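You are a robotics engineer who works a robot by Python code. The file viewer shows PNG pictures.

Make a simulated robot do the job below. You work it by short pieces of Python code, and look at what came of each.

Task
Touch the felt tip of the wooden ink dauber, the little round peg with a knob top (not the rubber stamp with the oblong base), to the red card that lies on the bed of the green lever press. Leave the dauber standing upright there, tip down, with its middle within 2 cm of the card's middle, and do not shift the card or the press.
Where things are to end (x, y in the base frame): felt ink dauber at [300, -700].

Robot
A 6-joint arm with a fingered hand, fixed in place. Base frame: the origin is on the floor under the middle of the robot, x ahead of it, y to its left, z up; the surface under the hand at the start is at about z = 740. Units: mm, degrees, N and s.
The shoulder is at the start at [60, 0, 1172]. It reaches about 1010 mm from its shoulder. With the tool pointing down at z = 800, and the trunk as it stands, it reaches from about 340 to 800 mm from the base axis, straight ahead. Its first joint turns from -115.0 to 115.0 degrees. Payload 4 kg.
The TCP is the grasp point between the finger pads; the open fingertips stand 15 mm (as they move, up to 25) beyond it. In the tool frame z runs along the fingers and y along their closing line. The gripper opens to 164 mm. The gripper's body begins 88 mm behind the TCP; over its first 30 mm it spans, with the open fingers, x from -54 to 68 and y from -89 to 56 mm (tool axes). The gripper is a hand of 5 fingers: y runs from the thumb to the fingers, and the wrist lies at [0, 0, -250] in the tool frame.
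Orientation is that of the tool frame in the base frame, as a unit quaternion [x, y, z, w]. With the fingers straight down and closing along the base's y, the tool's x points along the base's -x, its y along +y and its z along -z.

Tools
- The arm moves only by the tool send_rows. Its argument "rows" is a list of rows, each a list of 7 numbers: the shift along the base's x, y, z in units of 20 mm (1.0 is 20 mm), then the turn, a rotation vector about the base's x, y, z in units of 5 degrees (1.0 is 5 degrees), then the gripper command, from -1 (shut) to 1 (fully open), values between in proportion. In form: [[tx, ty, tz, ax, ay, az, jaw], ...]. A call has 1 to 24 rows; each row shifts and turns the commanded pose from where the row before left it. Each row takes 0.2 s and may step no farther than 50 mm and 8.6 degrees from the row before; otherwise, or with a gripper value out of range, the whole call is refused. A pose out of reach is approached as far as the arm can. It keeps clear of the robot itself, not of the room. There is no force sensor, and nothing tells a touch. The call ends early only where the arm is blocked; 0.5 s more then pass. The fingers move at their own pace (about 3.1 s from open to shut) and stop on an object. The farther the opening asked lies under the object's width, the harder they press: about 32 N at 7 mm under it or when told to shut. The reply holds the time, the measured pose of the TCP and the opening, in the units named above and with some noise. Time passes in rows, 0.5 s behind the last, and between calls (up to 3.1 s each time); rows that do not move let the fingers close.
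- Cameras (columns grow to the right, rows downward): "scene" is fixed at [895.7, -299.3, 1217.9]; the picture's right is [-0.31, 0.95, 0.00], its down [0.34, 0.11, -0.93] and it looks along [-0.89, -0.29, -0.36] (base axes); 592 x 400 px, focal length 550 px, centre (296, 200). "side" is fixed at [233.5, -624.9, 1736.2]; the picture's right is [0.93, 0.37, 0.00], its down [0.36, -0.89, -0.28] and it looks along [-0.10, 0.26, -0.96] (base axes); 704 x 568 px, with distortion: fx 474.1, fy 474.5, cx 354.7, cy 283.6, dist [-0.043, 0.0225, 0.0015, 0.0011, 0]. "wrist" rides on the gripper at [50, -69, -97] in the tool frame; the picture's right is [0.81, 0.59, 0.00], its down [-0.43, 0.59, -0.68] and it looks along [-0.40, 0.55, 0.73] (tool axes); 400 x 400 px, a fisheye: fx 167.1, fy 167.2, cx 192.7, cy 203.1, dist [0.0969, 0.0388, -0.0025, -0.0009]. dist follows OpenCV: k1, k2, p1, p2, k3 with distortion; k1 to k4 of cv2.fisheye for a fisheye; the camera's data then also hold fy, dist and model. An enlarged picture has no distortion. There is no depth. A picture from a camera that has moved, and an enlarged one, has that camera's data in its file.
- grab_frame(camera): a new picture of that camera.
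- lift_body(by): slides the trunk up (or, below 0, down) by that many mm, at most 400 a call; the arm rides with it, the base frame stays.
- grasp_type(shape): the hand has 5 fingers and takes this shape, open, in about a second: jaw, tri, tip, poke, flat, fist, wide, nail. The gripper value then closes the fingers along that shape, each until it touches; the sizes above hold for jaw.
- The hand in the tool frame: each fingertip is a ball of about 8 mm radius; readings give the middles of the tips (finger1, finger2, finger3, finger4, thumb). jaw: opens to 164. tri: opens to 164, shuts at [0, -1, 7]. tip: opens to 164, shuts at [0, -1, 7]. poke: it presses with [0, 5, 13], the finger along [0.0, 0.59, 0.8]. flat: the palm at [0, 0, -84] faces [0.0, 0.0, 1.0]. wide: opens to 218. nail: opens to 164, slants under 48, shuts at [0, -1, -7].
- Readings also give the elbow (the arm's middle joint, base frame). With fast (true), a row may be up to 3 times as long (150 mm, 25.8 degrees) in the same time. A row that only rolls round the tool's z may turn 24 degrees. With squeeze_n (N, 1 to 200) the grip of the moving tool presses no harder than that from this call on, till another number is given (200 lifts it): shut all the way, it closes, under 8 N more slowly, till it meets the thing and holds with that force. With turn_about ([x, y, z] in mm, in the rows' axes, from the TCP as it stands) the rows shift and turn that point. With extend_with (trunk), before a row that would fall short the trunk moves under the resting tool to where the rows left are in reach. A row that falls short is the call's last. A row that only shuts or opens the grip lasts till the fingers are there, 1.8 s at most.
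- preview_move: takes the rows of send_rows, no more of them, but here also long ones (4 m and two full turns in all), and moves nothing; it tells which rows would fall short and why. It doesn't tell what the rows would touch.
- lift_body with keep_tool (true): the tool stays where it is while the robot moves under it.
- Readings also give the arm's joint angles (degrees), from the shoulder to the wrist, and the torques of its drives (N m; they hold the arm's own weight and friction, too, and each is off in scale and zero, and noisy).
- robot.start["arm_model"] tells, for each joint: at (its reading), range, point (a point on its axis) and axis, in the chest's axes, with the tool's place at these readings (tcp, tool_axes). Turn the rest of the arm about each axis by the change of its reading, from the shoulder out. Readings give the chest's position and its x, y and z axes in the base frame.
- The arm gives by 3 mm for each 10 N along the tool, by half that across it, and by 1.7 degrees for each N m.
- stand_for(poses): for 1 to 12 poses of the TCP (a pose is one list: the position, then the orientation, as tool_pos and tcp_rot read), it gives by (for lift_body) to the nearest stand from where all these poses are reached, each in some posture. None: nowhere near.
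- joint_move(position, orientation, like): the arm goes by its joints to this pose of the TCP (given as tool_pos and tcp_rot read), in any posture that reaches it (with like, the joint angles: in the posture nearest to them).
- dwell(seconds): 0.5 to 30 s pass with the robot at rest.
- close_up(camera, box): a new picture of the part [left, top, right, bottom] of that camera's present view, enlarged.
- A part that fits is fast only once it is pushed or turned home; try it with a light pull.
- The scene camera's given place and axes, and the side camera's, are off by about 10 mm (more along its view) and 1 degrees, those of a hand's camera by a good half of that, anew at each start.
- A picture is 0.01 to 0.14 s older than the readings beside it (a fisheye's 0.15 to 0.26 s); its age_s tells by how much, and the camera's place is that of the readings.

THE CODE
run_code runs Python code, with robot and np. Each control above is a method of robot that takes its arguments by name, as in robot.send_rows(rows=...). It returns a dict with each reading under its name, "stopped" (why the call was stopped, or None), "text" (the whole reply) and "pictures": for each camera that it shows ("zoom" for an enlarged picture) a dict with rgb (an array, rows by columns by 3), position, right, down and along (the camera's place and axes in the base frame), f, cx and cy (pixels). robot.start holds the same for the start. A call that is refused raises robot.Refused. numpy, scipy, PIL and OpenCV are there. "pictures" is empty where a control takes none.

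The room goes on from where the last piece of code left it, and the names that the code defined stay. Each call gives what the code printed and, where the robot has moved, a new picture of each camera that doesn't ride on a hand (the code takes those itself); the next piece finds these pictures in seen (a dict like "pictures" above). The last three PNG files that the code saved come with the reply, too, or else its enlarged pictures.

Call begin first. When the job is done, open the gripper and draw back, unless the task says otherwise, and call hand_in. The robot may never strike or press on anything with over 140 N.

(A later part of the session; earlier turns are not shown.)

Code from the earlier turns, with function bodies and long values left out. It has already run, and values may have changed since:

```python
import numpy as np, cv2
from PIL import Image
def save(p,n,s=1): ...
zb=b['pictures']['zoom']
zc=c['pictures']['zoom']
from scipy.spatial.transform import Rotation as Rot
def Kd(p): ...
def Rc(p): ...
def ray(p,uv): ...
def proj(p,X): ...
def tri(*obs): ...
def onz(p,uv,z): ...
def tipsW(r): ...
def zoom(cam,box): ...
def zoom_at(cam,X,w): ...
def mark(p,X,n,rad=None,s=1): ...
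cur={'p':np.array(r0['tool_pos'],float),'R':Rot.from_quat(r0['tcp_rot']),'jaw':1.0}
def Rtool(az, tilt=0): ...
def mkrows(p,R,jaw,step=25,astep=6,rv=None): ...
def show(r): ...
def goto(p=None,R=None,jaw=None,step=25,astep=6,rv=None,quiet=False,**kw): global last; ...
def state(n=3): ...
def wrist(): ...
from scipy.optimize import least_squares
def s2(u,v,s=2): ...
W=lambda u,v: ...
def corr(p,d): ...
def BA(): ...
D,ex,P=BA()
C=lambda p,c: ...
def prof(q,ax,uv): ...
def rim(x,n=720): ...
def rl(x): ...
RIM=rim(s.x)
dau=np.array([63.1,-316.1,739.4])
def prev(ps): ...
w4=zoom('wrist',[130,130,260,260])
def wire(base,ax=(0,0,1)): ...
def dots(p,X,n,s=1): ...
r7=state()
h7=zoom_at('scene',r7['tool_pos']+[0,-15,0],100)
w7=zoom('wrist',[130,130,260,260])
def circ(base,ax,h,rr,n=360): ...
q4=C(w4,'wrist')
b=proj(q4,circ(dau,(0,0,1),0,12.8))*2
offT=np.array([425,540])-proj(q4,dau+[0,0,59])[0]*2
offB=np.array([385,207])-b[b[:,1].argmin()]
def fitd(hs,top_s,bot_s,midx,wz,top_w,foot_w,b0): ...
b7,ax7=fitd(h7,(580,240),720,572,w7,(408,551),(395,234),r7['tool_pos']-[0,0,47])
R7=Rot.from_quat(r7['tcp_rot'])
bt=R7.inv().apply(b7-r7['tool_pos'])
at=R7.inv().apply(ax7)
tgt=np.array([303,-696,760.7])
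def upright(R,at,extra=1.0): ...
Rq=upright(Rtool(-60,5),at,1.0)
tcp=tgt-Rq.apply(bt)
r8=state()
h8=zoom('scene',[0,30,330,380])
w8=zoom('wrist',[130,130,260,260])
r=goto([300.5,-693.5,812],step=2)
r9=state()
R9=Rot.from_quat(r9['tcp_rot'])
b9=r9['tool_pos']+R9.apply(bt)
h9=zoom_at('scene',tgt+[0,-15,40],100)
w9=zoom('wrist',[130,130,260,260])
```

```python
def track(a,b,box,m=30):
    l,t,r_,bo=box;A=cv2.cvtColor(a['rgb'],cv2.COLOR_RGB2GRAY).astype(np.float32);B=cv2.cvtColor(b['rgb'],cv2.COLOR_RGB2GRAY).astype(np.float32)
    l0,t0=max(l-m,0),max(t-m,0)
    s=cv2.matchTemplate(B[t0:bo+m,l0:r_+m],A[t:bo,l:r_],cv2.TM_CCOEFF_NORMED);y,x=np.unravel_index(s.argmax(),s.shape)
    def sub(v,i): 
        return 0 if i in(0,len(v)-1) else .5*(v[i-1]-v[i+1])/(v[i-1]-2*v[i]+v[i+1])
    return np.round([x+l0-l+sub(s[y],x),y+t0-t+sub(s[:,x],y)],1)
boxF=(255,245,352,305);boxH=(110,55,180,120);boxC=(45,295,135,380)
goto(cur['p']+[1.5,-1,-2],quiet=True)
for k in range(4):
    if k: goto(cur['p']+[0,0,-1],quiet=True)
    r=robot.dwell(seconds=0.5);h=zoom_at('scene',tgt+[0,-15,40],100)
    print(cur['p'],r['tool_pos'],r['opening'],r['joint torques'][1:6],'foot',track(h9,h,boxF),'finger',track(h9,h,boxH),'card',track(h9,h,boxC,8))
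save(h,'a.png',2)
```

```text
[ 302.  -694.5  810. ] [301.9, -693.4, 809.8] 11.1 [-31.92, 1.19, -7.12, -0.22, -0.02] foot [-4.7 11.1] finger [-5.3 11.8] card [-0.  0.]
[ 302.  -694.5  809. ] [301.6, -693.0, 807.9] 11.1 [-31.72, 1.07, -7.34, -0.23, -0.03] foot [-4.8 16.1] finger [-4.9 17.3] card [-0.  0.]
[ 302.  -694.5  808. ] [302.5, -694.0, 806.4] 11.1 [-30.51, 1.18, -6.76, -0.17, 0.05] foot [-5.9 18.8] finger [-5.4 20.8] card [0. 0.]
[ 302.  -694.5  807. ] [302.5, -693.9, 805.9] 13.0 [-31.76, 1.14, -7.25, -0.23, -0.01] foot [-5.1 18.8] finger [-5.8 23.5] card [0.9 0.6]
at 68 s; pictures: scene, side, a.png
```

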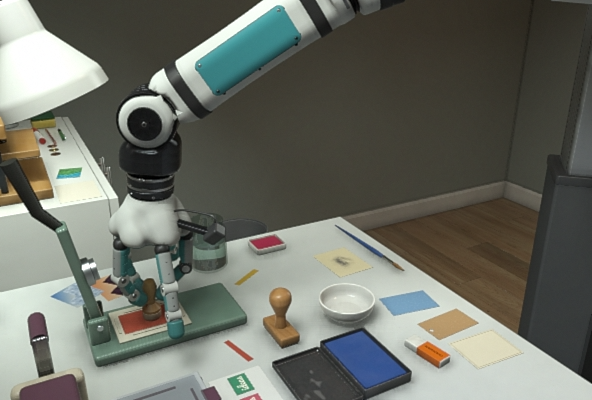

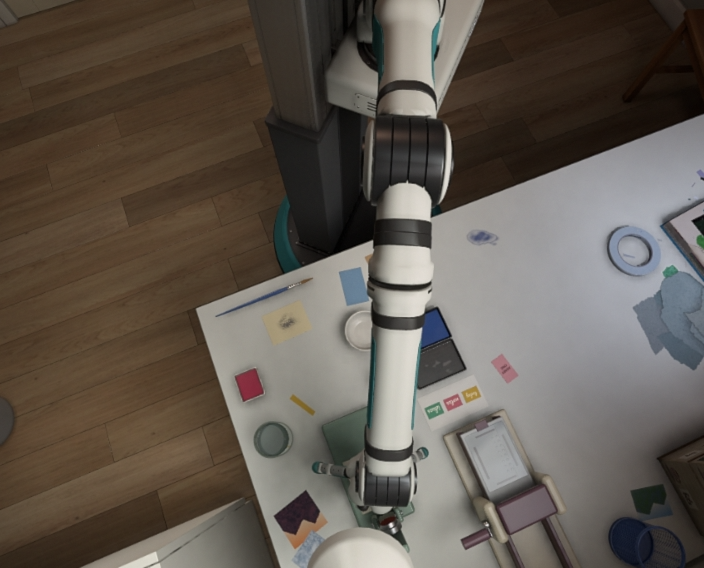

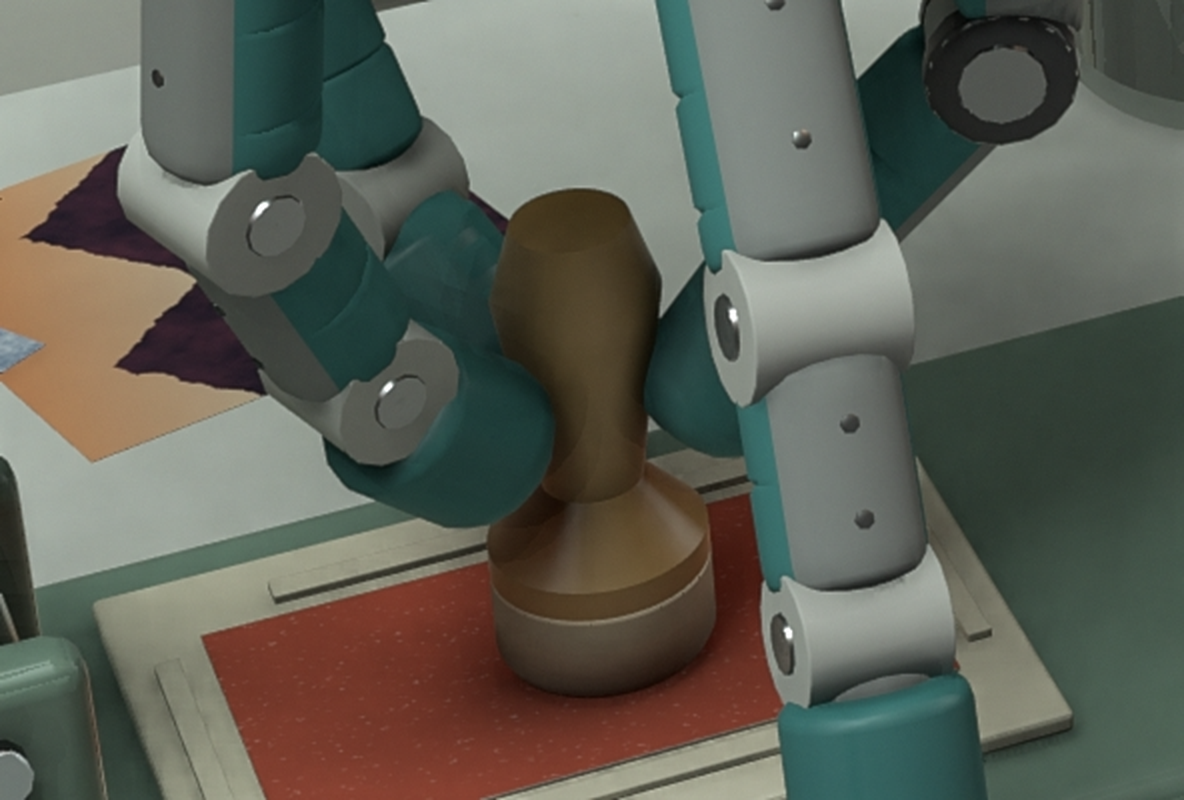

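```python
rows=[[0,0,0,0,0,0,float(j)] for j in (-0.8,-0.74,-0.66,-0.58,-0.5)]
r=robot.send_rows(rows=rows);cur['jaw']=-0.5;show(r)
r=robot.dwell(seconds=1.0);T=tipsW(r);print(r['opening'],T.round(1))
hA=zoom_at('scene',tgt+[0,-15,40],100);save(hA,'a.png',1.5)
print('foot',track(h9,hA,boxF),'card',track(h9,hA,boxC,8))
save(zoom('wrist',[130,130,260,260]),'b.png',1.5)
```

```text
{'stopped': None, 't': 70.3, 'tool_pos': [302.5, -693.9, 806.0], 'tcp_rot': [0.965, 0.259, -0.008, 0.05], 'opening': 40.3, 'joint angles': [70.3, 72.1, 0.0, 50.9, -1.6, 51.3, -9.4], 'joint torques': [1.93, -31.47, 1.25, -7.23, -0.2, -0.02, -0.31], 'chest position': [0.4, -2.2, 1173.3]}
41.0 [[ 381.7 -604.6  808.8]
 [ 327.9 -706.1  800.5]
 [ 298.8 -722.9  803.4]
 [ 190.6 -717.3  814.3]
 [ 288.7 -670.9  797.1]]
foot [-6.1 20.1] card [1.  2.4]
at 71 s; pictures: scene, side, a.png, b.png
```

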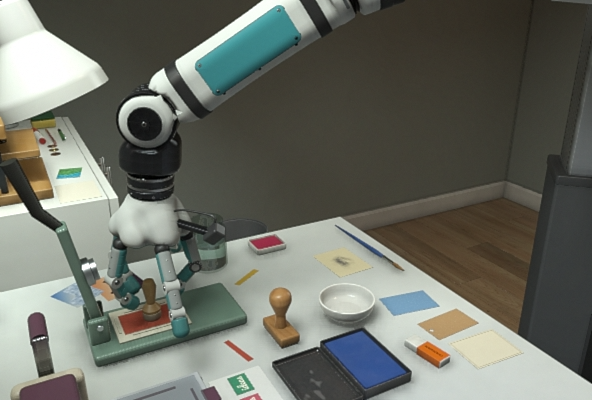

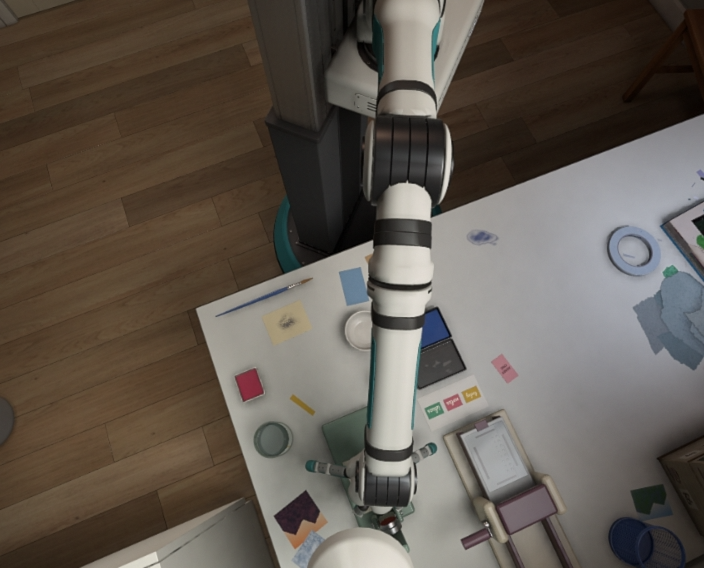

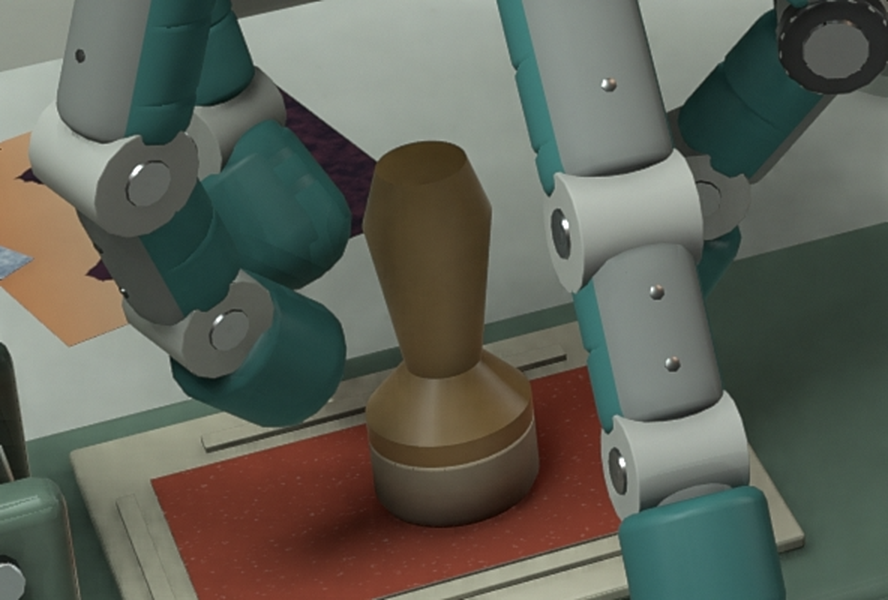

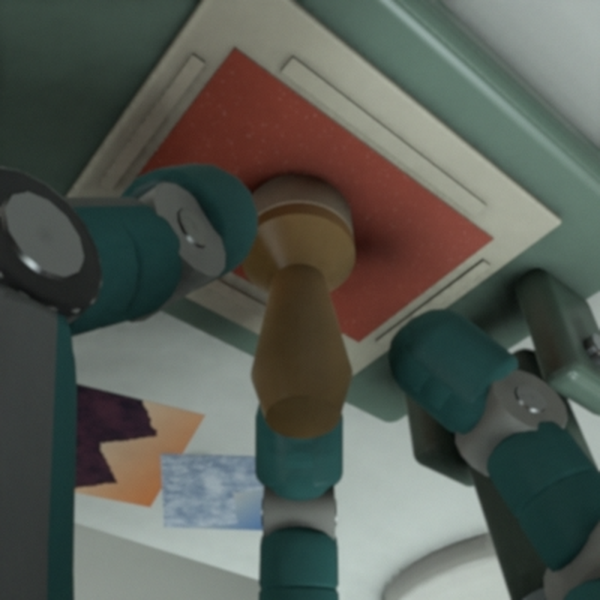

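```python
Rl=Rtool(-62,15)
p0=cur['p'].copy()
r=goto(p0+[0,-1,18],Rot.from_rotvec((Rl*cur['R'].inv()).as_rotvec()*0.6)*cur['R'],step=4,astep=1.2)
if not r['stopped']: r=goto(p0+[-1,0,52],Rl,step=6,astep=1.2)
print(tipsW(r).round(1))
save(zoom('scene',[0,30,330,380]),'a.png',1.7)
```

```text
{'stopped': None, 't': 73.0, 'tool_pos': [301.4, -695.7, 824.4], 'tcp_rot': [0.964, 0.249, 0.017, 0.095], 'opening': 41.0, 'joint angles': [71.2, 66.1, 0.0, 60.4, 1.6, 42.4, -11.2], 'joint torques': [2.16, -30.24, 1.1, -7.36, -0.14, -0.06, -0.26], 'chest position': [0.3, -2.1, 1173.3]}
{'stopped': None, 't': 74.6, 'tool_pos': [301.0, -693.8, 859.2], 'tcp_rot': [0.962, 0.241, 0.03, 0.125], 'opening': 41.0, 'joint angles': [71.6, 59.9, 0.0, 67.5, 3.8, 38.1, -12.6], 'joint torques': [2.05, -29.33, 1.24, -7.25, -0.16, -0.15, -0.32], 'chest position': [0.3, -2.0, 1173.3]}
[[ 382.5 -606.5  860. ]
 [ 326.4 -707.2  858.2]
 [ 296.6 -722.9  859.8]
 [ 183.9 -713.   860.3]
 [ 289.1 -671.8  846. ]]
at 75 s; pictures: scene, side, a.png
```

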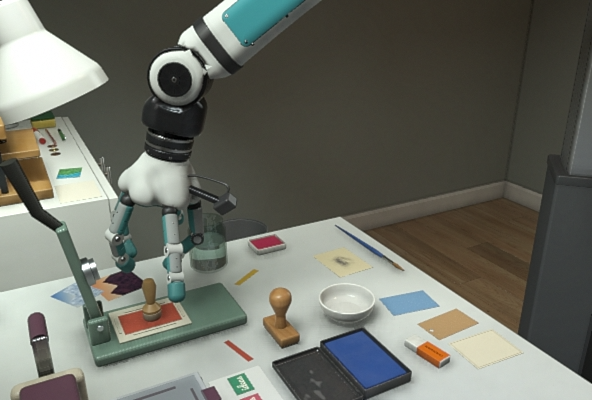

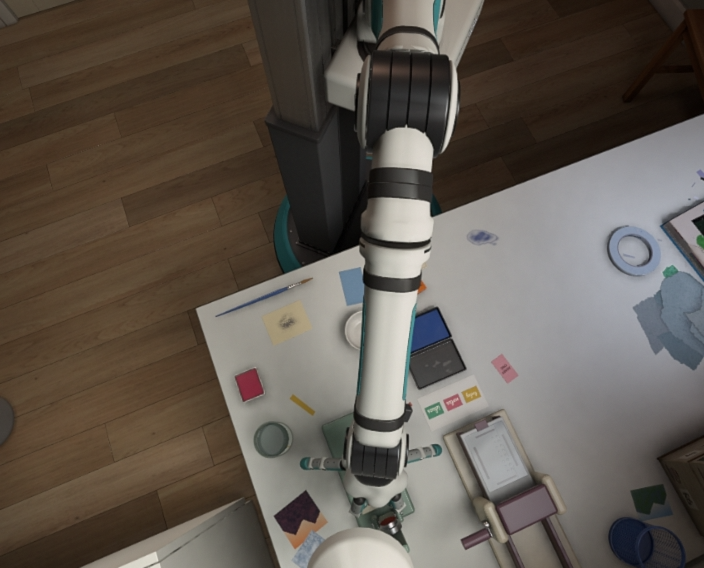

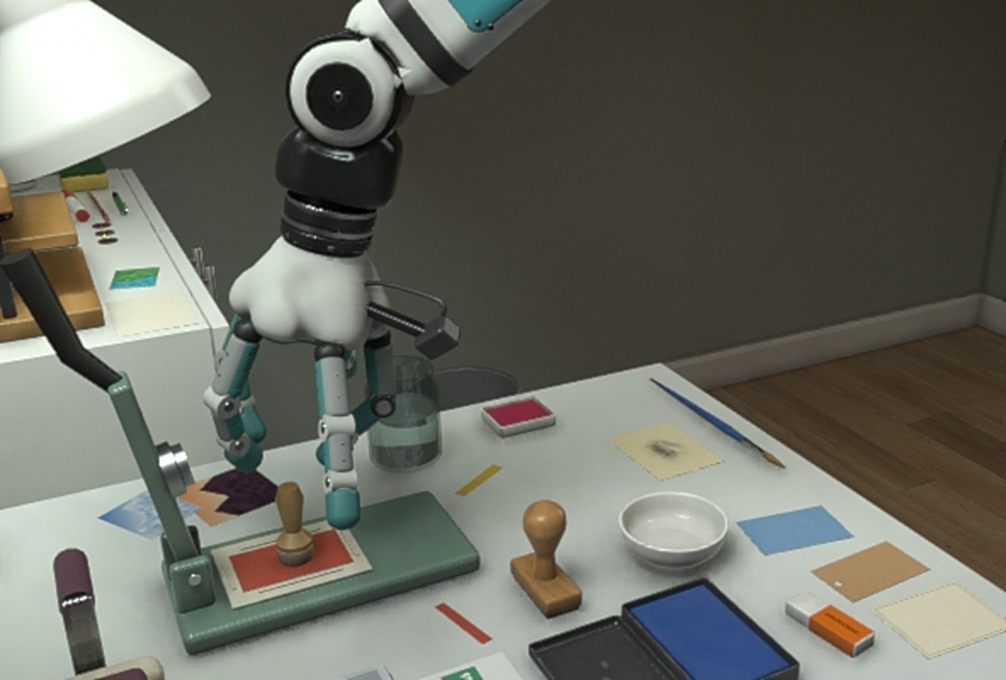

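```python
r=goto([255,-630,890],step=10)
if not r['stopped']: r=goto([80,-490,960],Rtool(-75,5),step=18,astep=3)
r=goto(jaw=1.0);r=robot.dwell(seconds=2);show(r)
zb2=zoom('scene',[0,150,270,380]);zc2=zoom('side',[280,390,460,568])
def sbs(a,b,n):
    d=np.clip(np.abs(a['rgb'].astype(int)-b['rgb'].astype(int))*4,0,255).astype(np.uint8);Image.fromarray(np.hstack([b['rgb'],d])).save(n)
sbs(zc,zc2,'a.png');sbs(zb,zb2,'b.png')
for n,bx in dict(card_c1=(335,355,357,375),card_c3=(358,198,380,218),card_c4=(408,326,427,343),press_front=(335,40,370,70),press_back=(470,365,500,400),die=(375,395,455,440)).items(): print(n,track(zc,zc2,bx,6))
hF=zoom_at('scene',tgt+[0,-15,30],100);save(hF,'c.png',1.5)
print('top',onz(C(hF,'scene'),(280,0),820) if False else '')
```

```text
{'stopped': None, 't': 76.8, 'tool_pos': [254.7, -628.3, 889.9], 'tcp_rot': [0.962, 0.242, 0.031, 0.124], 'opening': 41.0, 'joint angles': [73.9, 45.8, 0.0, 89.3, 5.8, 30.5, -16.7], 'joint torques': [2.1, -25.62, 1.39, -6.65, -0.17, -0.13, -0.27], 'chest position': [-0.0, -2.3, 1172.7]}
{'stopped': None, 't': 80.4, 'tool_pos': [80.2, -489.1, 960.4], 'tcp_rot': [0.99, 0.132, 0.005, 0.044], 'opening': 41.0, 'joint angles': [88.2, 22.0, 0.0, 116.2, 1.7, 36.9, -14.6], 'joint torques': [1.54, -18.01, 1.18, -6.06, -0.24, 0.03, -0.27], 'chest position': [-0.0, -1.3, 1172.2]}
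{'stopped': None, 't': 82.8, 'tool_pos': [80.3, -489.2, 960.4], 'tcp_rot': [0.99, 0.132, 0.005, 0.044], 'opening': 163.1, 'joint angles': [88.2, 22.0, 0.0, 116.2, 1.7, 36.9, -14.6], 'joint torques': [1.92, -18.45, 1.27, -5.89, -0.16, 0.01, -0.31], 'chest position': [-0.0, -1.3, 1172.2]}
{'stopped': None, 't': 84.8, 'tool_pos': [80.3, -489.2, 960.4], 'tcp_rot': [0.99, 0.132, 0.005, 0.044], 'opening': 163.1, 'joint angles': [88.2, 22.0, 0.0, 116.2, 1.7, 36.9, -14.6], 'joint torques': [1.87, -18.59, 1.07, -5.79, -0.17, -0.01, -0.31], 'chest position': [-0.0, -1.3, 1172.2]}
card_c1 [ 1.9 -1.1]
card_c3 [ 1.7 -1.1]
card_c4 [ 1.8 -1.3]
press_front [0. 0.]
press_back [ 0. -0.]
die [ 0. -0.]
top
at 85 s; pictures: scene, side, a.png, b.png, c.png
```

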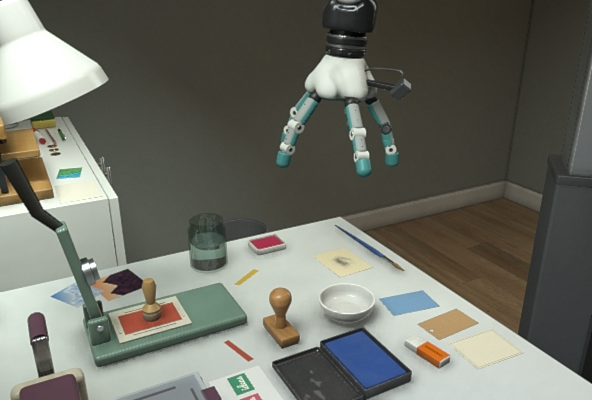

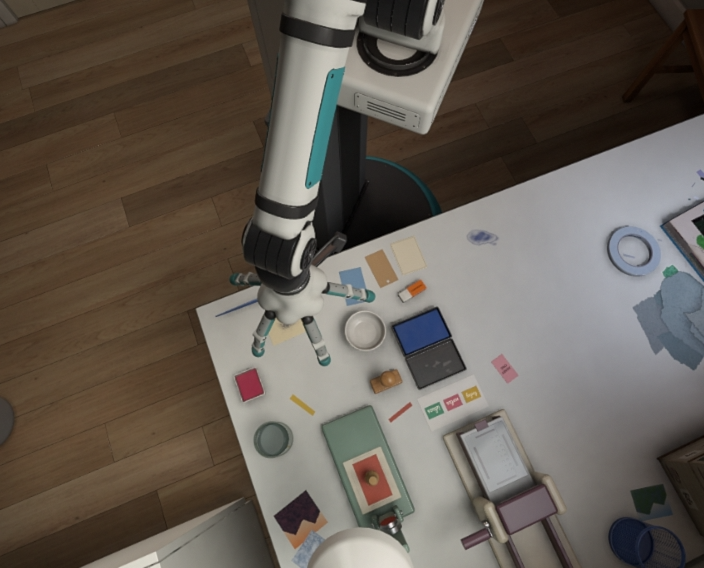

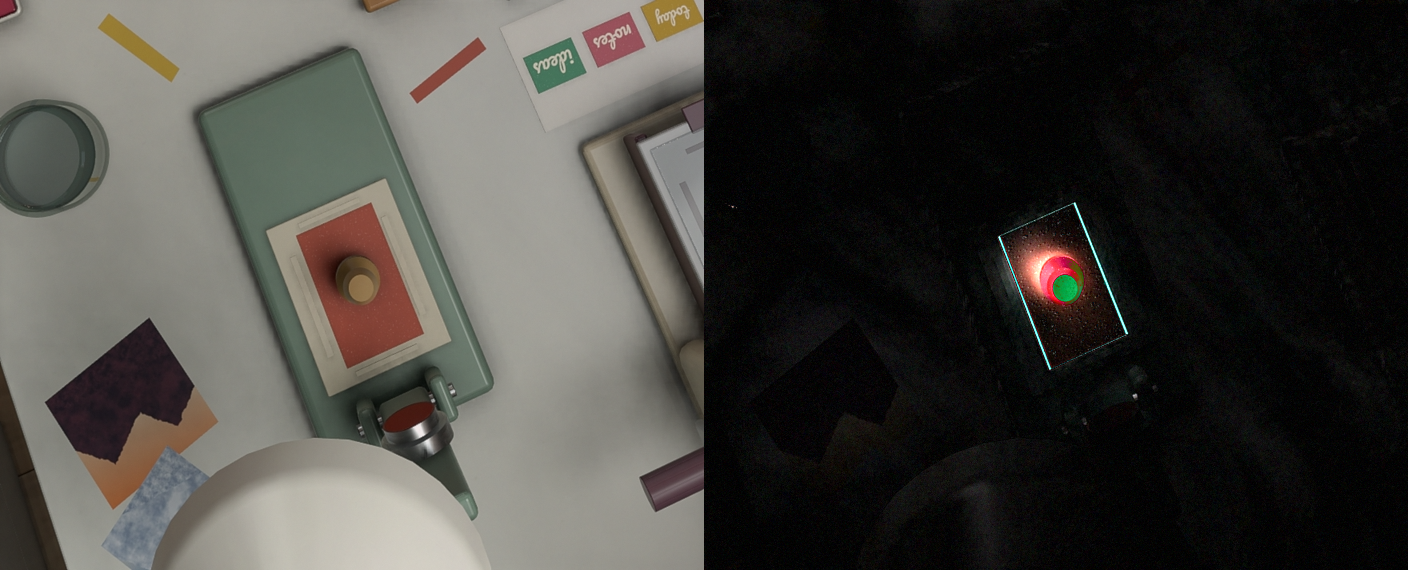

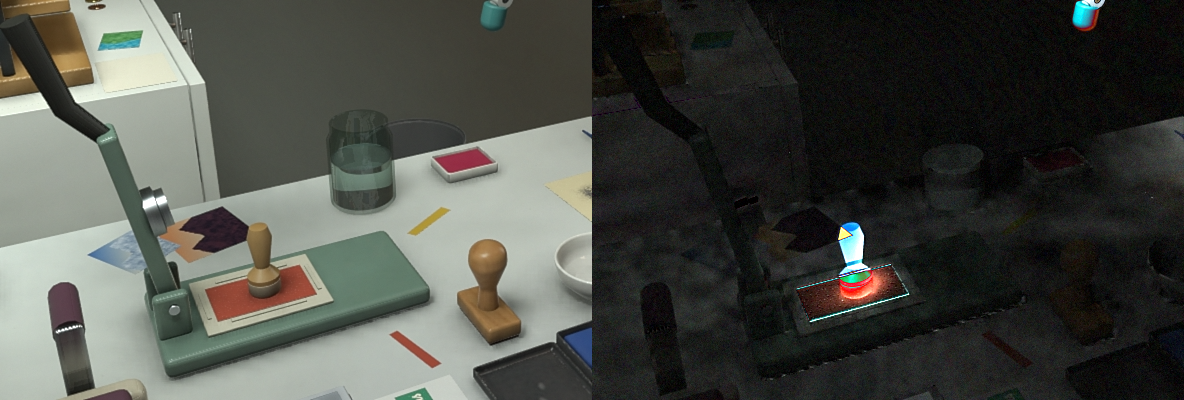

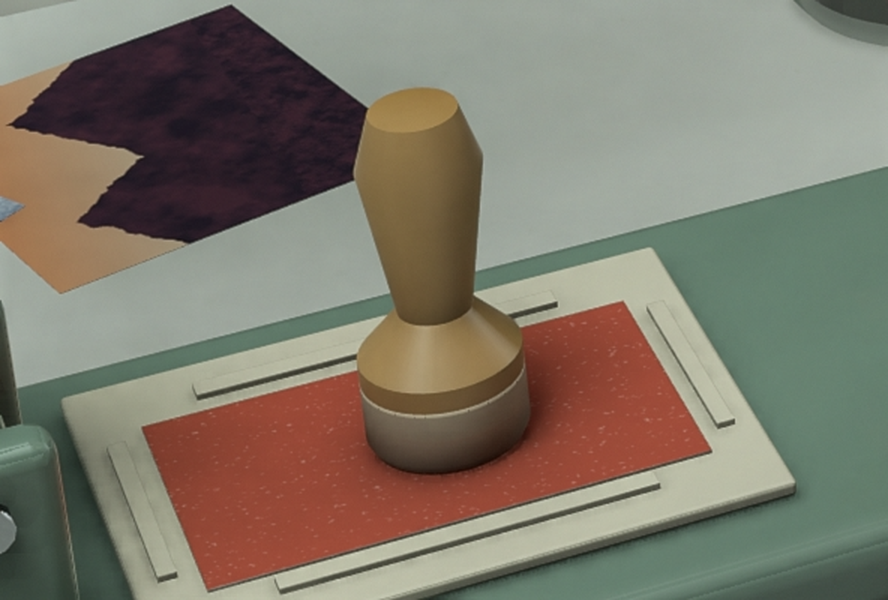

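```python
top=tri((C(hF,'scene'),s2(412,110,1.5)),(C(zc2,'side'),(361,288)));print('dauber top',top)
cc=np.mean([onz(C(hF,'scene'),s2(*u,1.5),760.7) for u in [(141,427),(624,301),(711,451),(208,590)]],0);print('card middle',cc,'off',np.linalg.norm(top[0][:2]-cc[:2]),'to goal',np.linalg.norm(top[0][:2]-[300,-700]))
robot.dwell(seconds=10)
hG=zoom_at('scene',tgt+[0,-15,30],100)
print('dauber',track(hF,hG,(235,50,325,130),8),'card',track(hF,hG,(400,190,430,215),6),track(hF,hG,(85,275,110,300),6))
```

```text
dauber top (array([ 304.7, -696.8,  821.3]), [0.0, 0.0])
card middle [ 307.125 -700.05   760.7  ] off 4.055012330437487 to goal 5.685947590331816
dauber [-0. -0.] card [0. 0.] [ 0. -0.]
at 95 s; pictures: scene, side, 150_zoom.png
```

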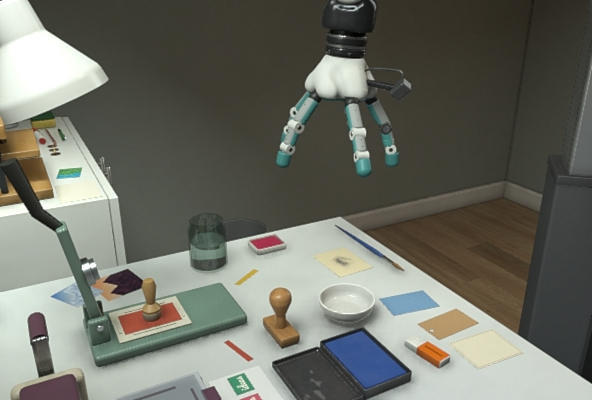

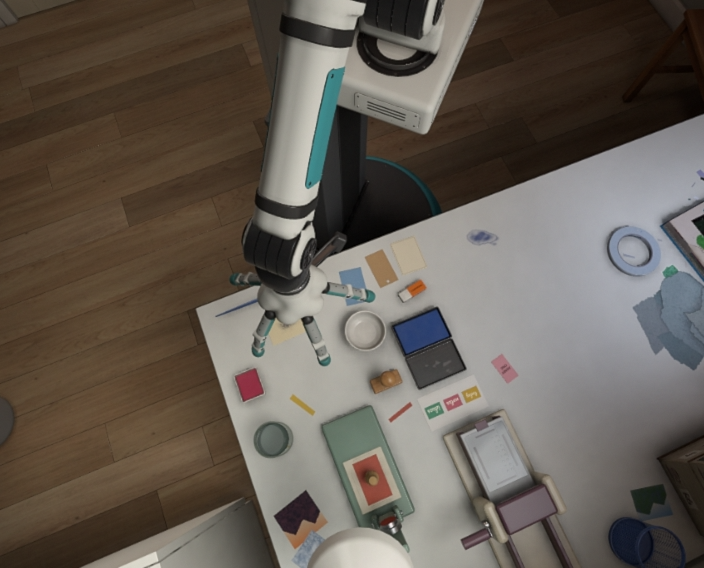

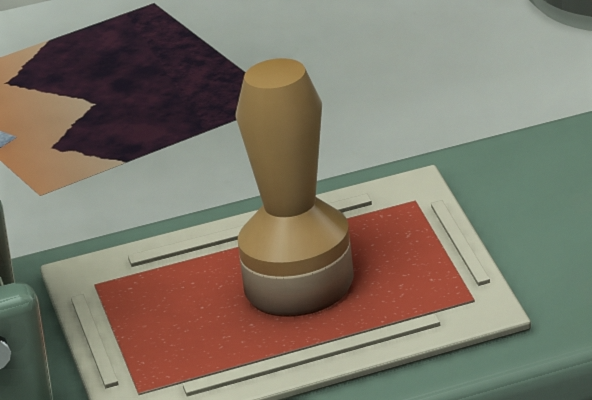

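Request:
hand_in()

```text
Handed in.
```

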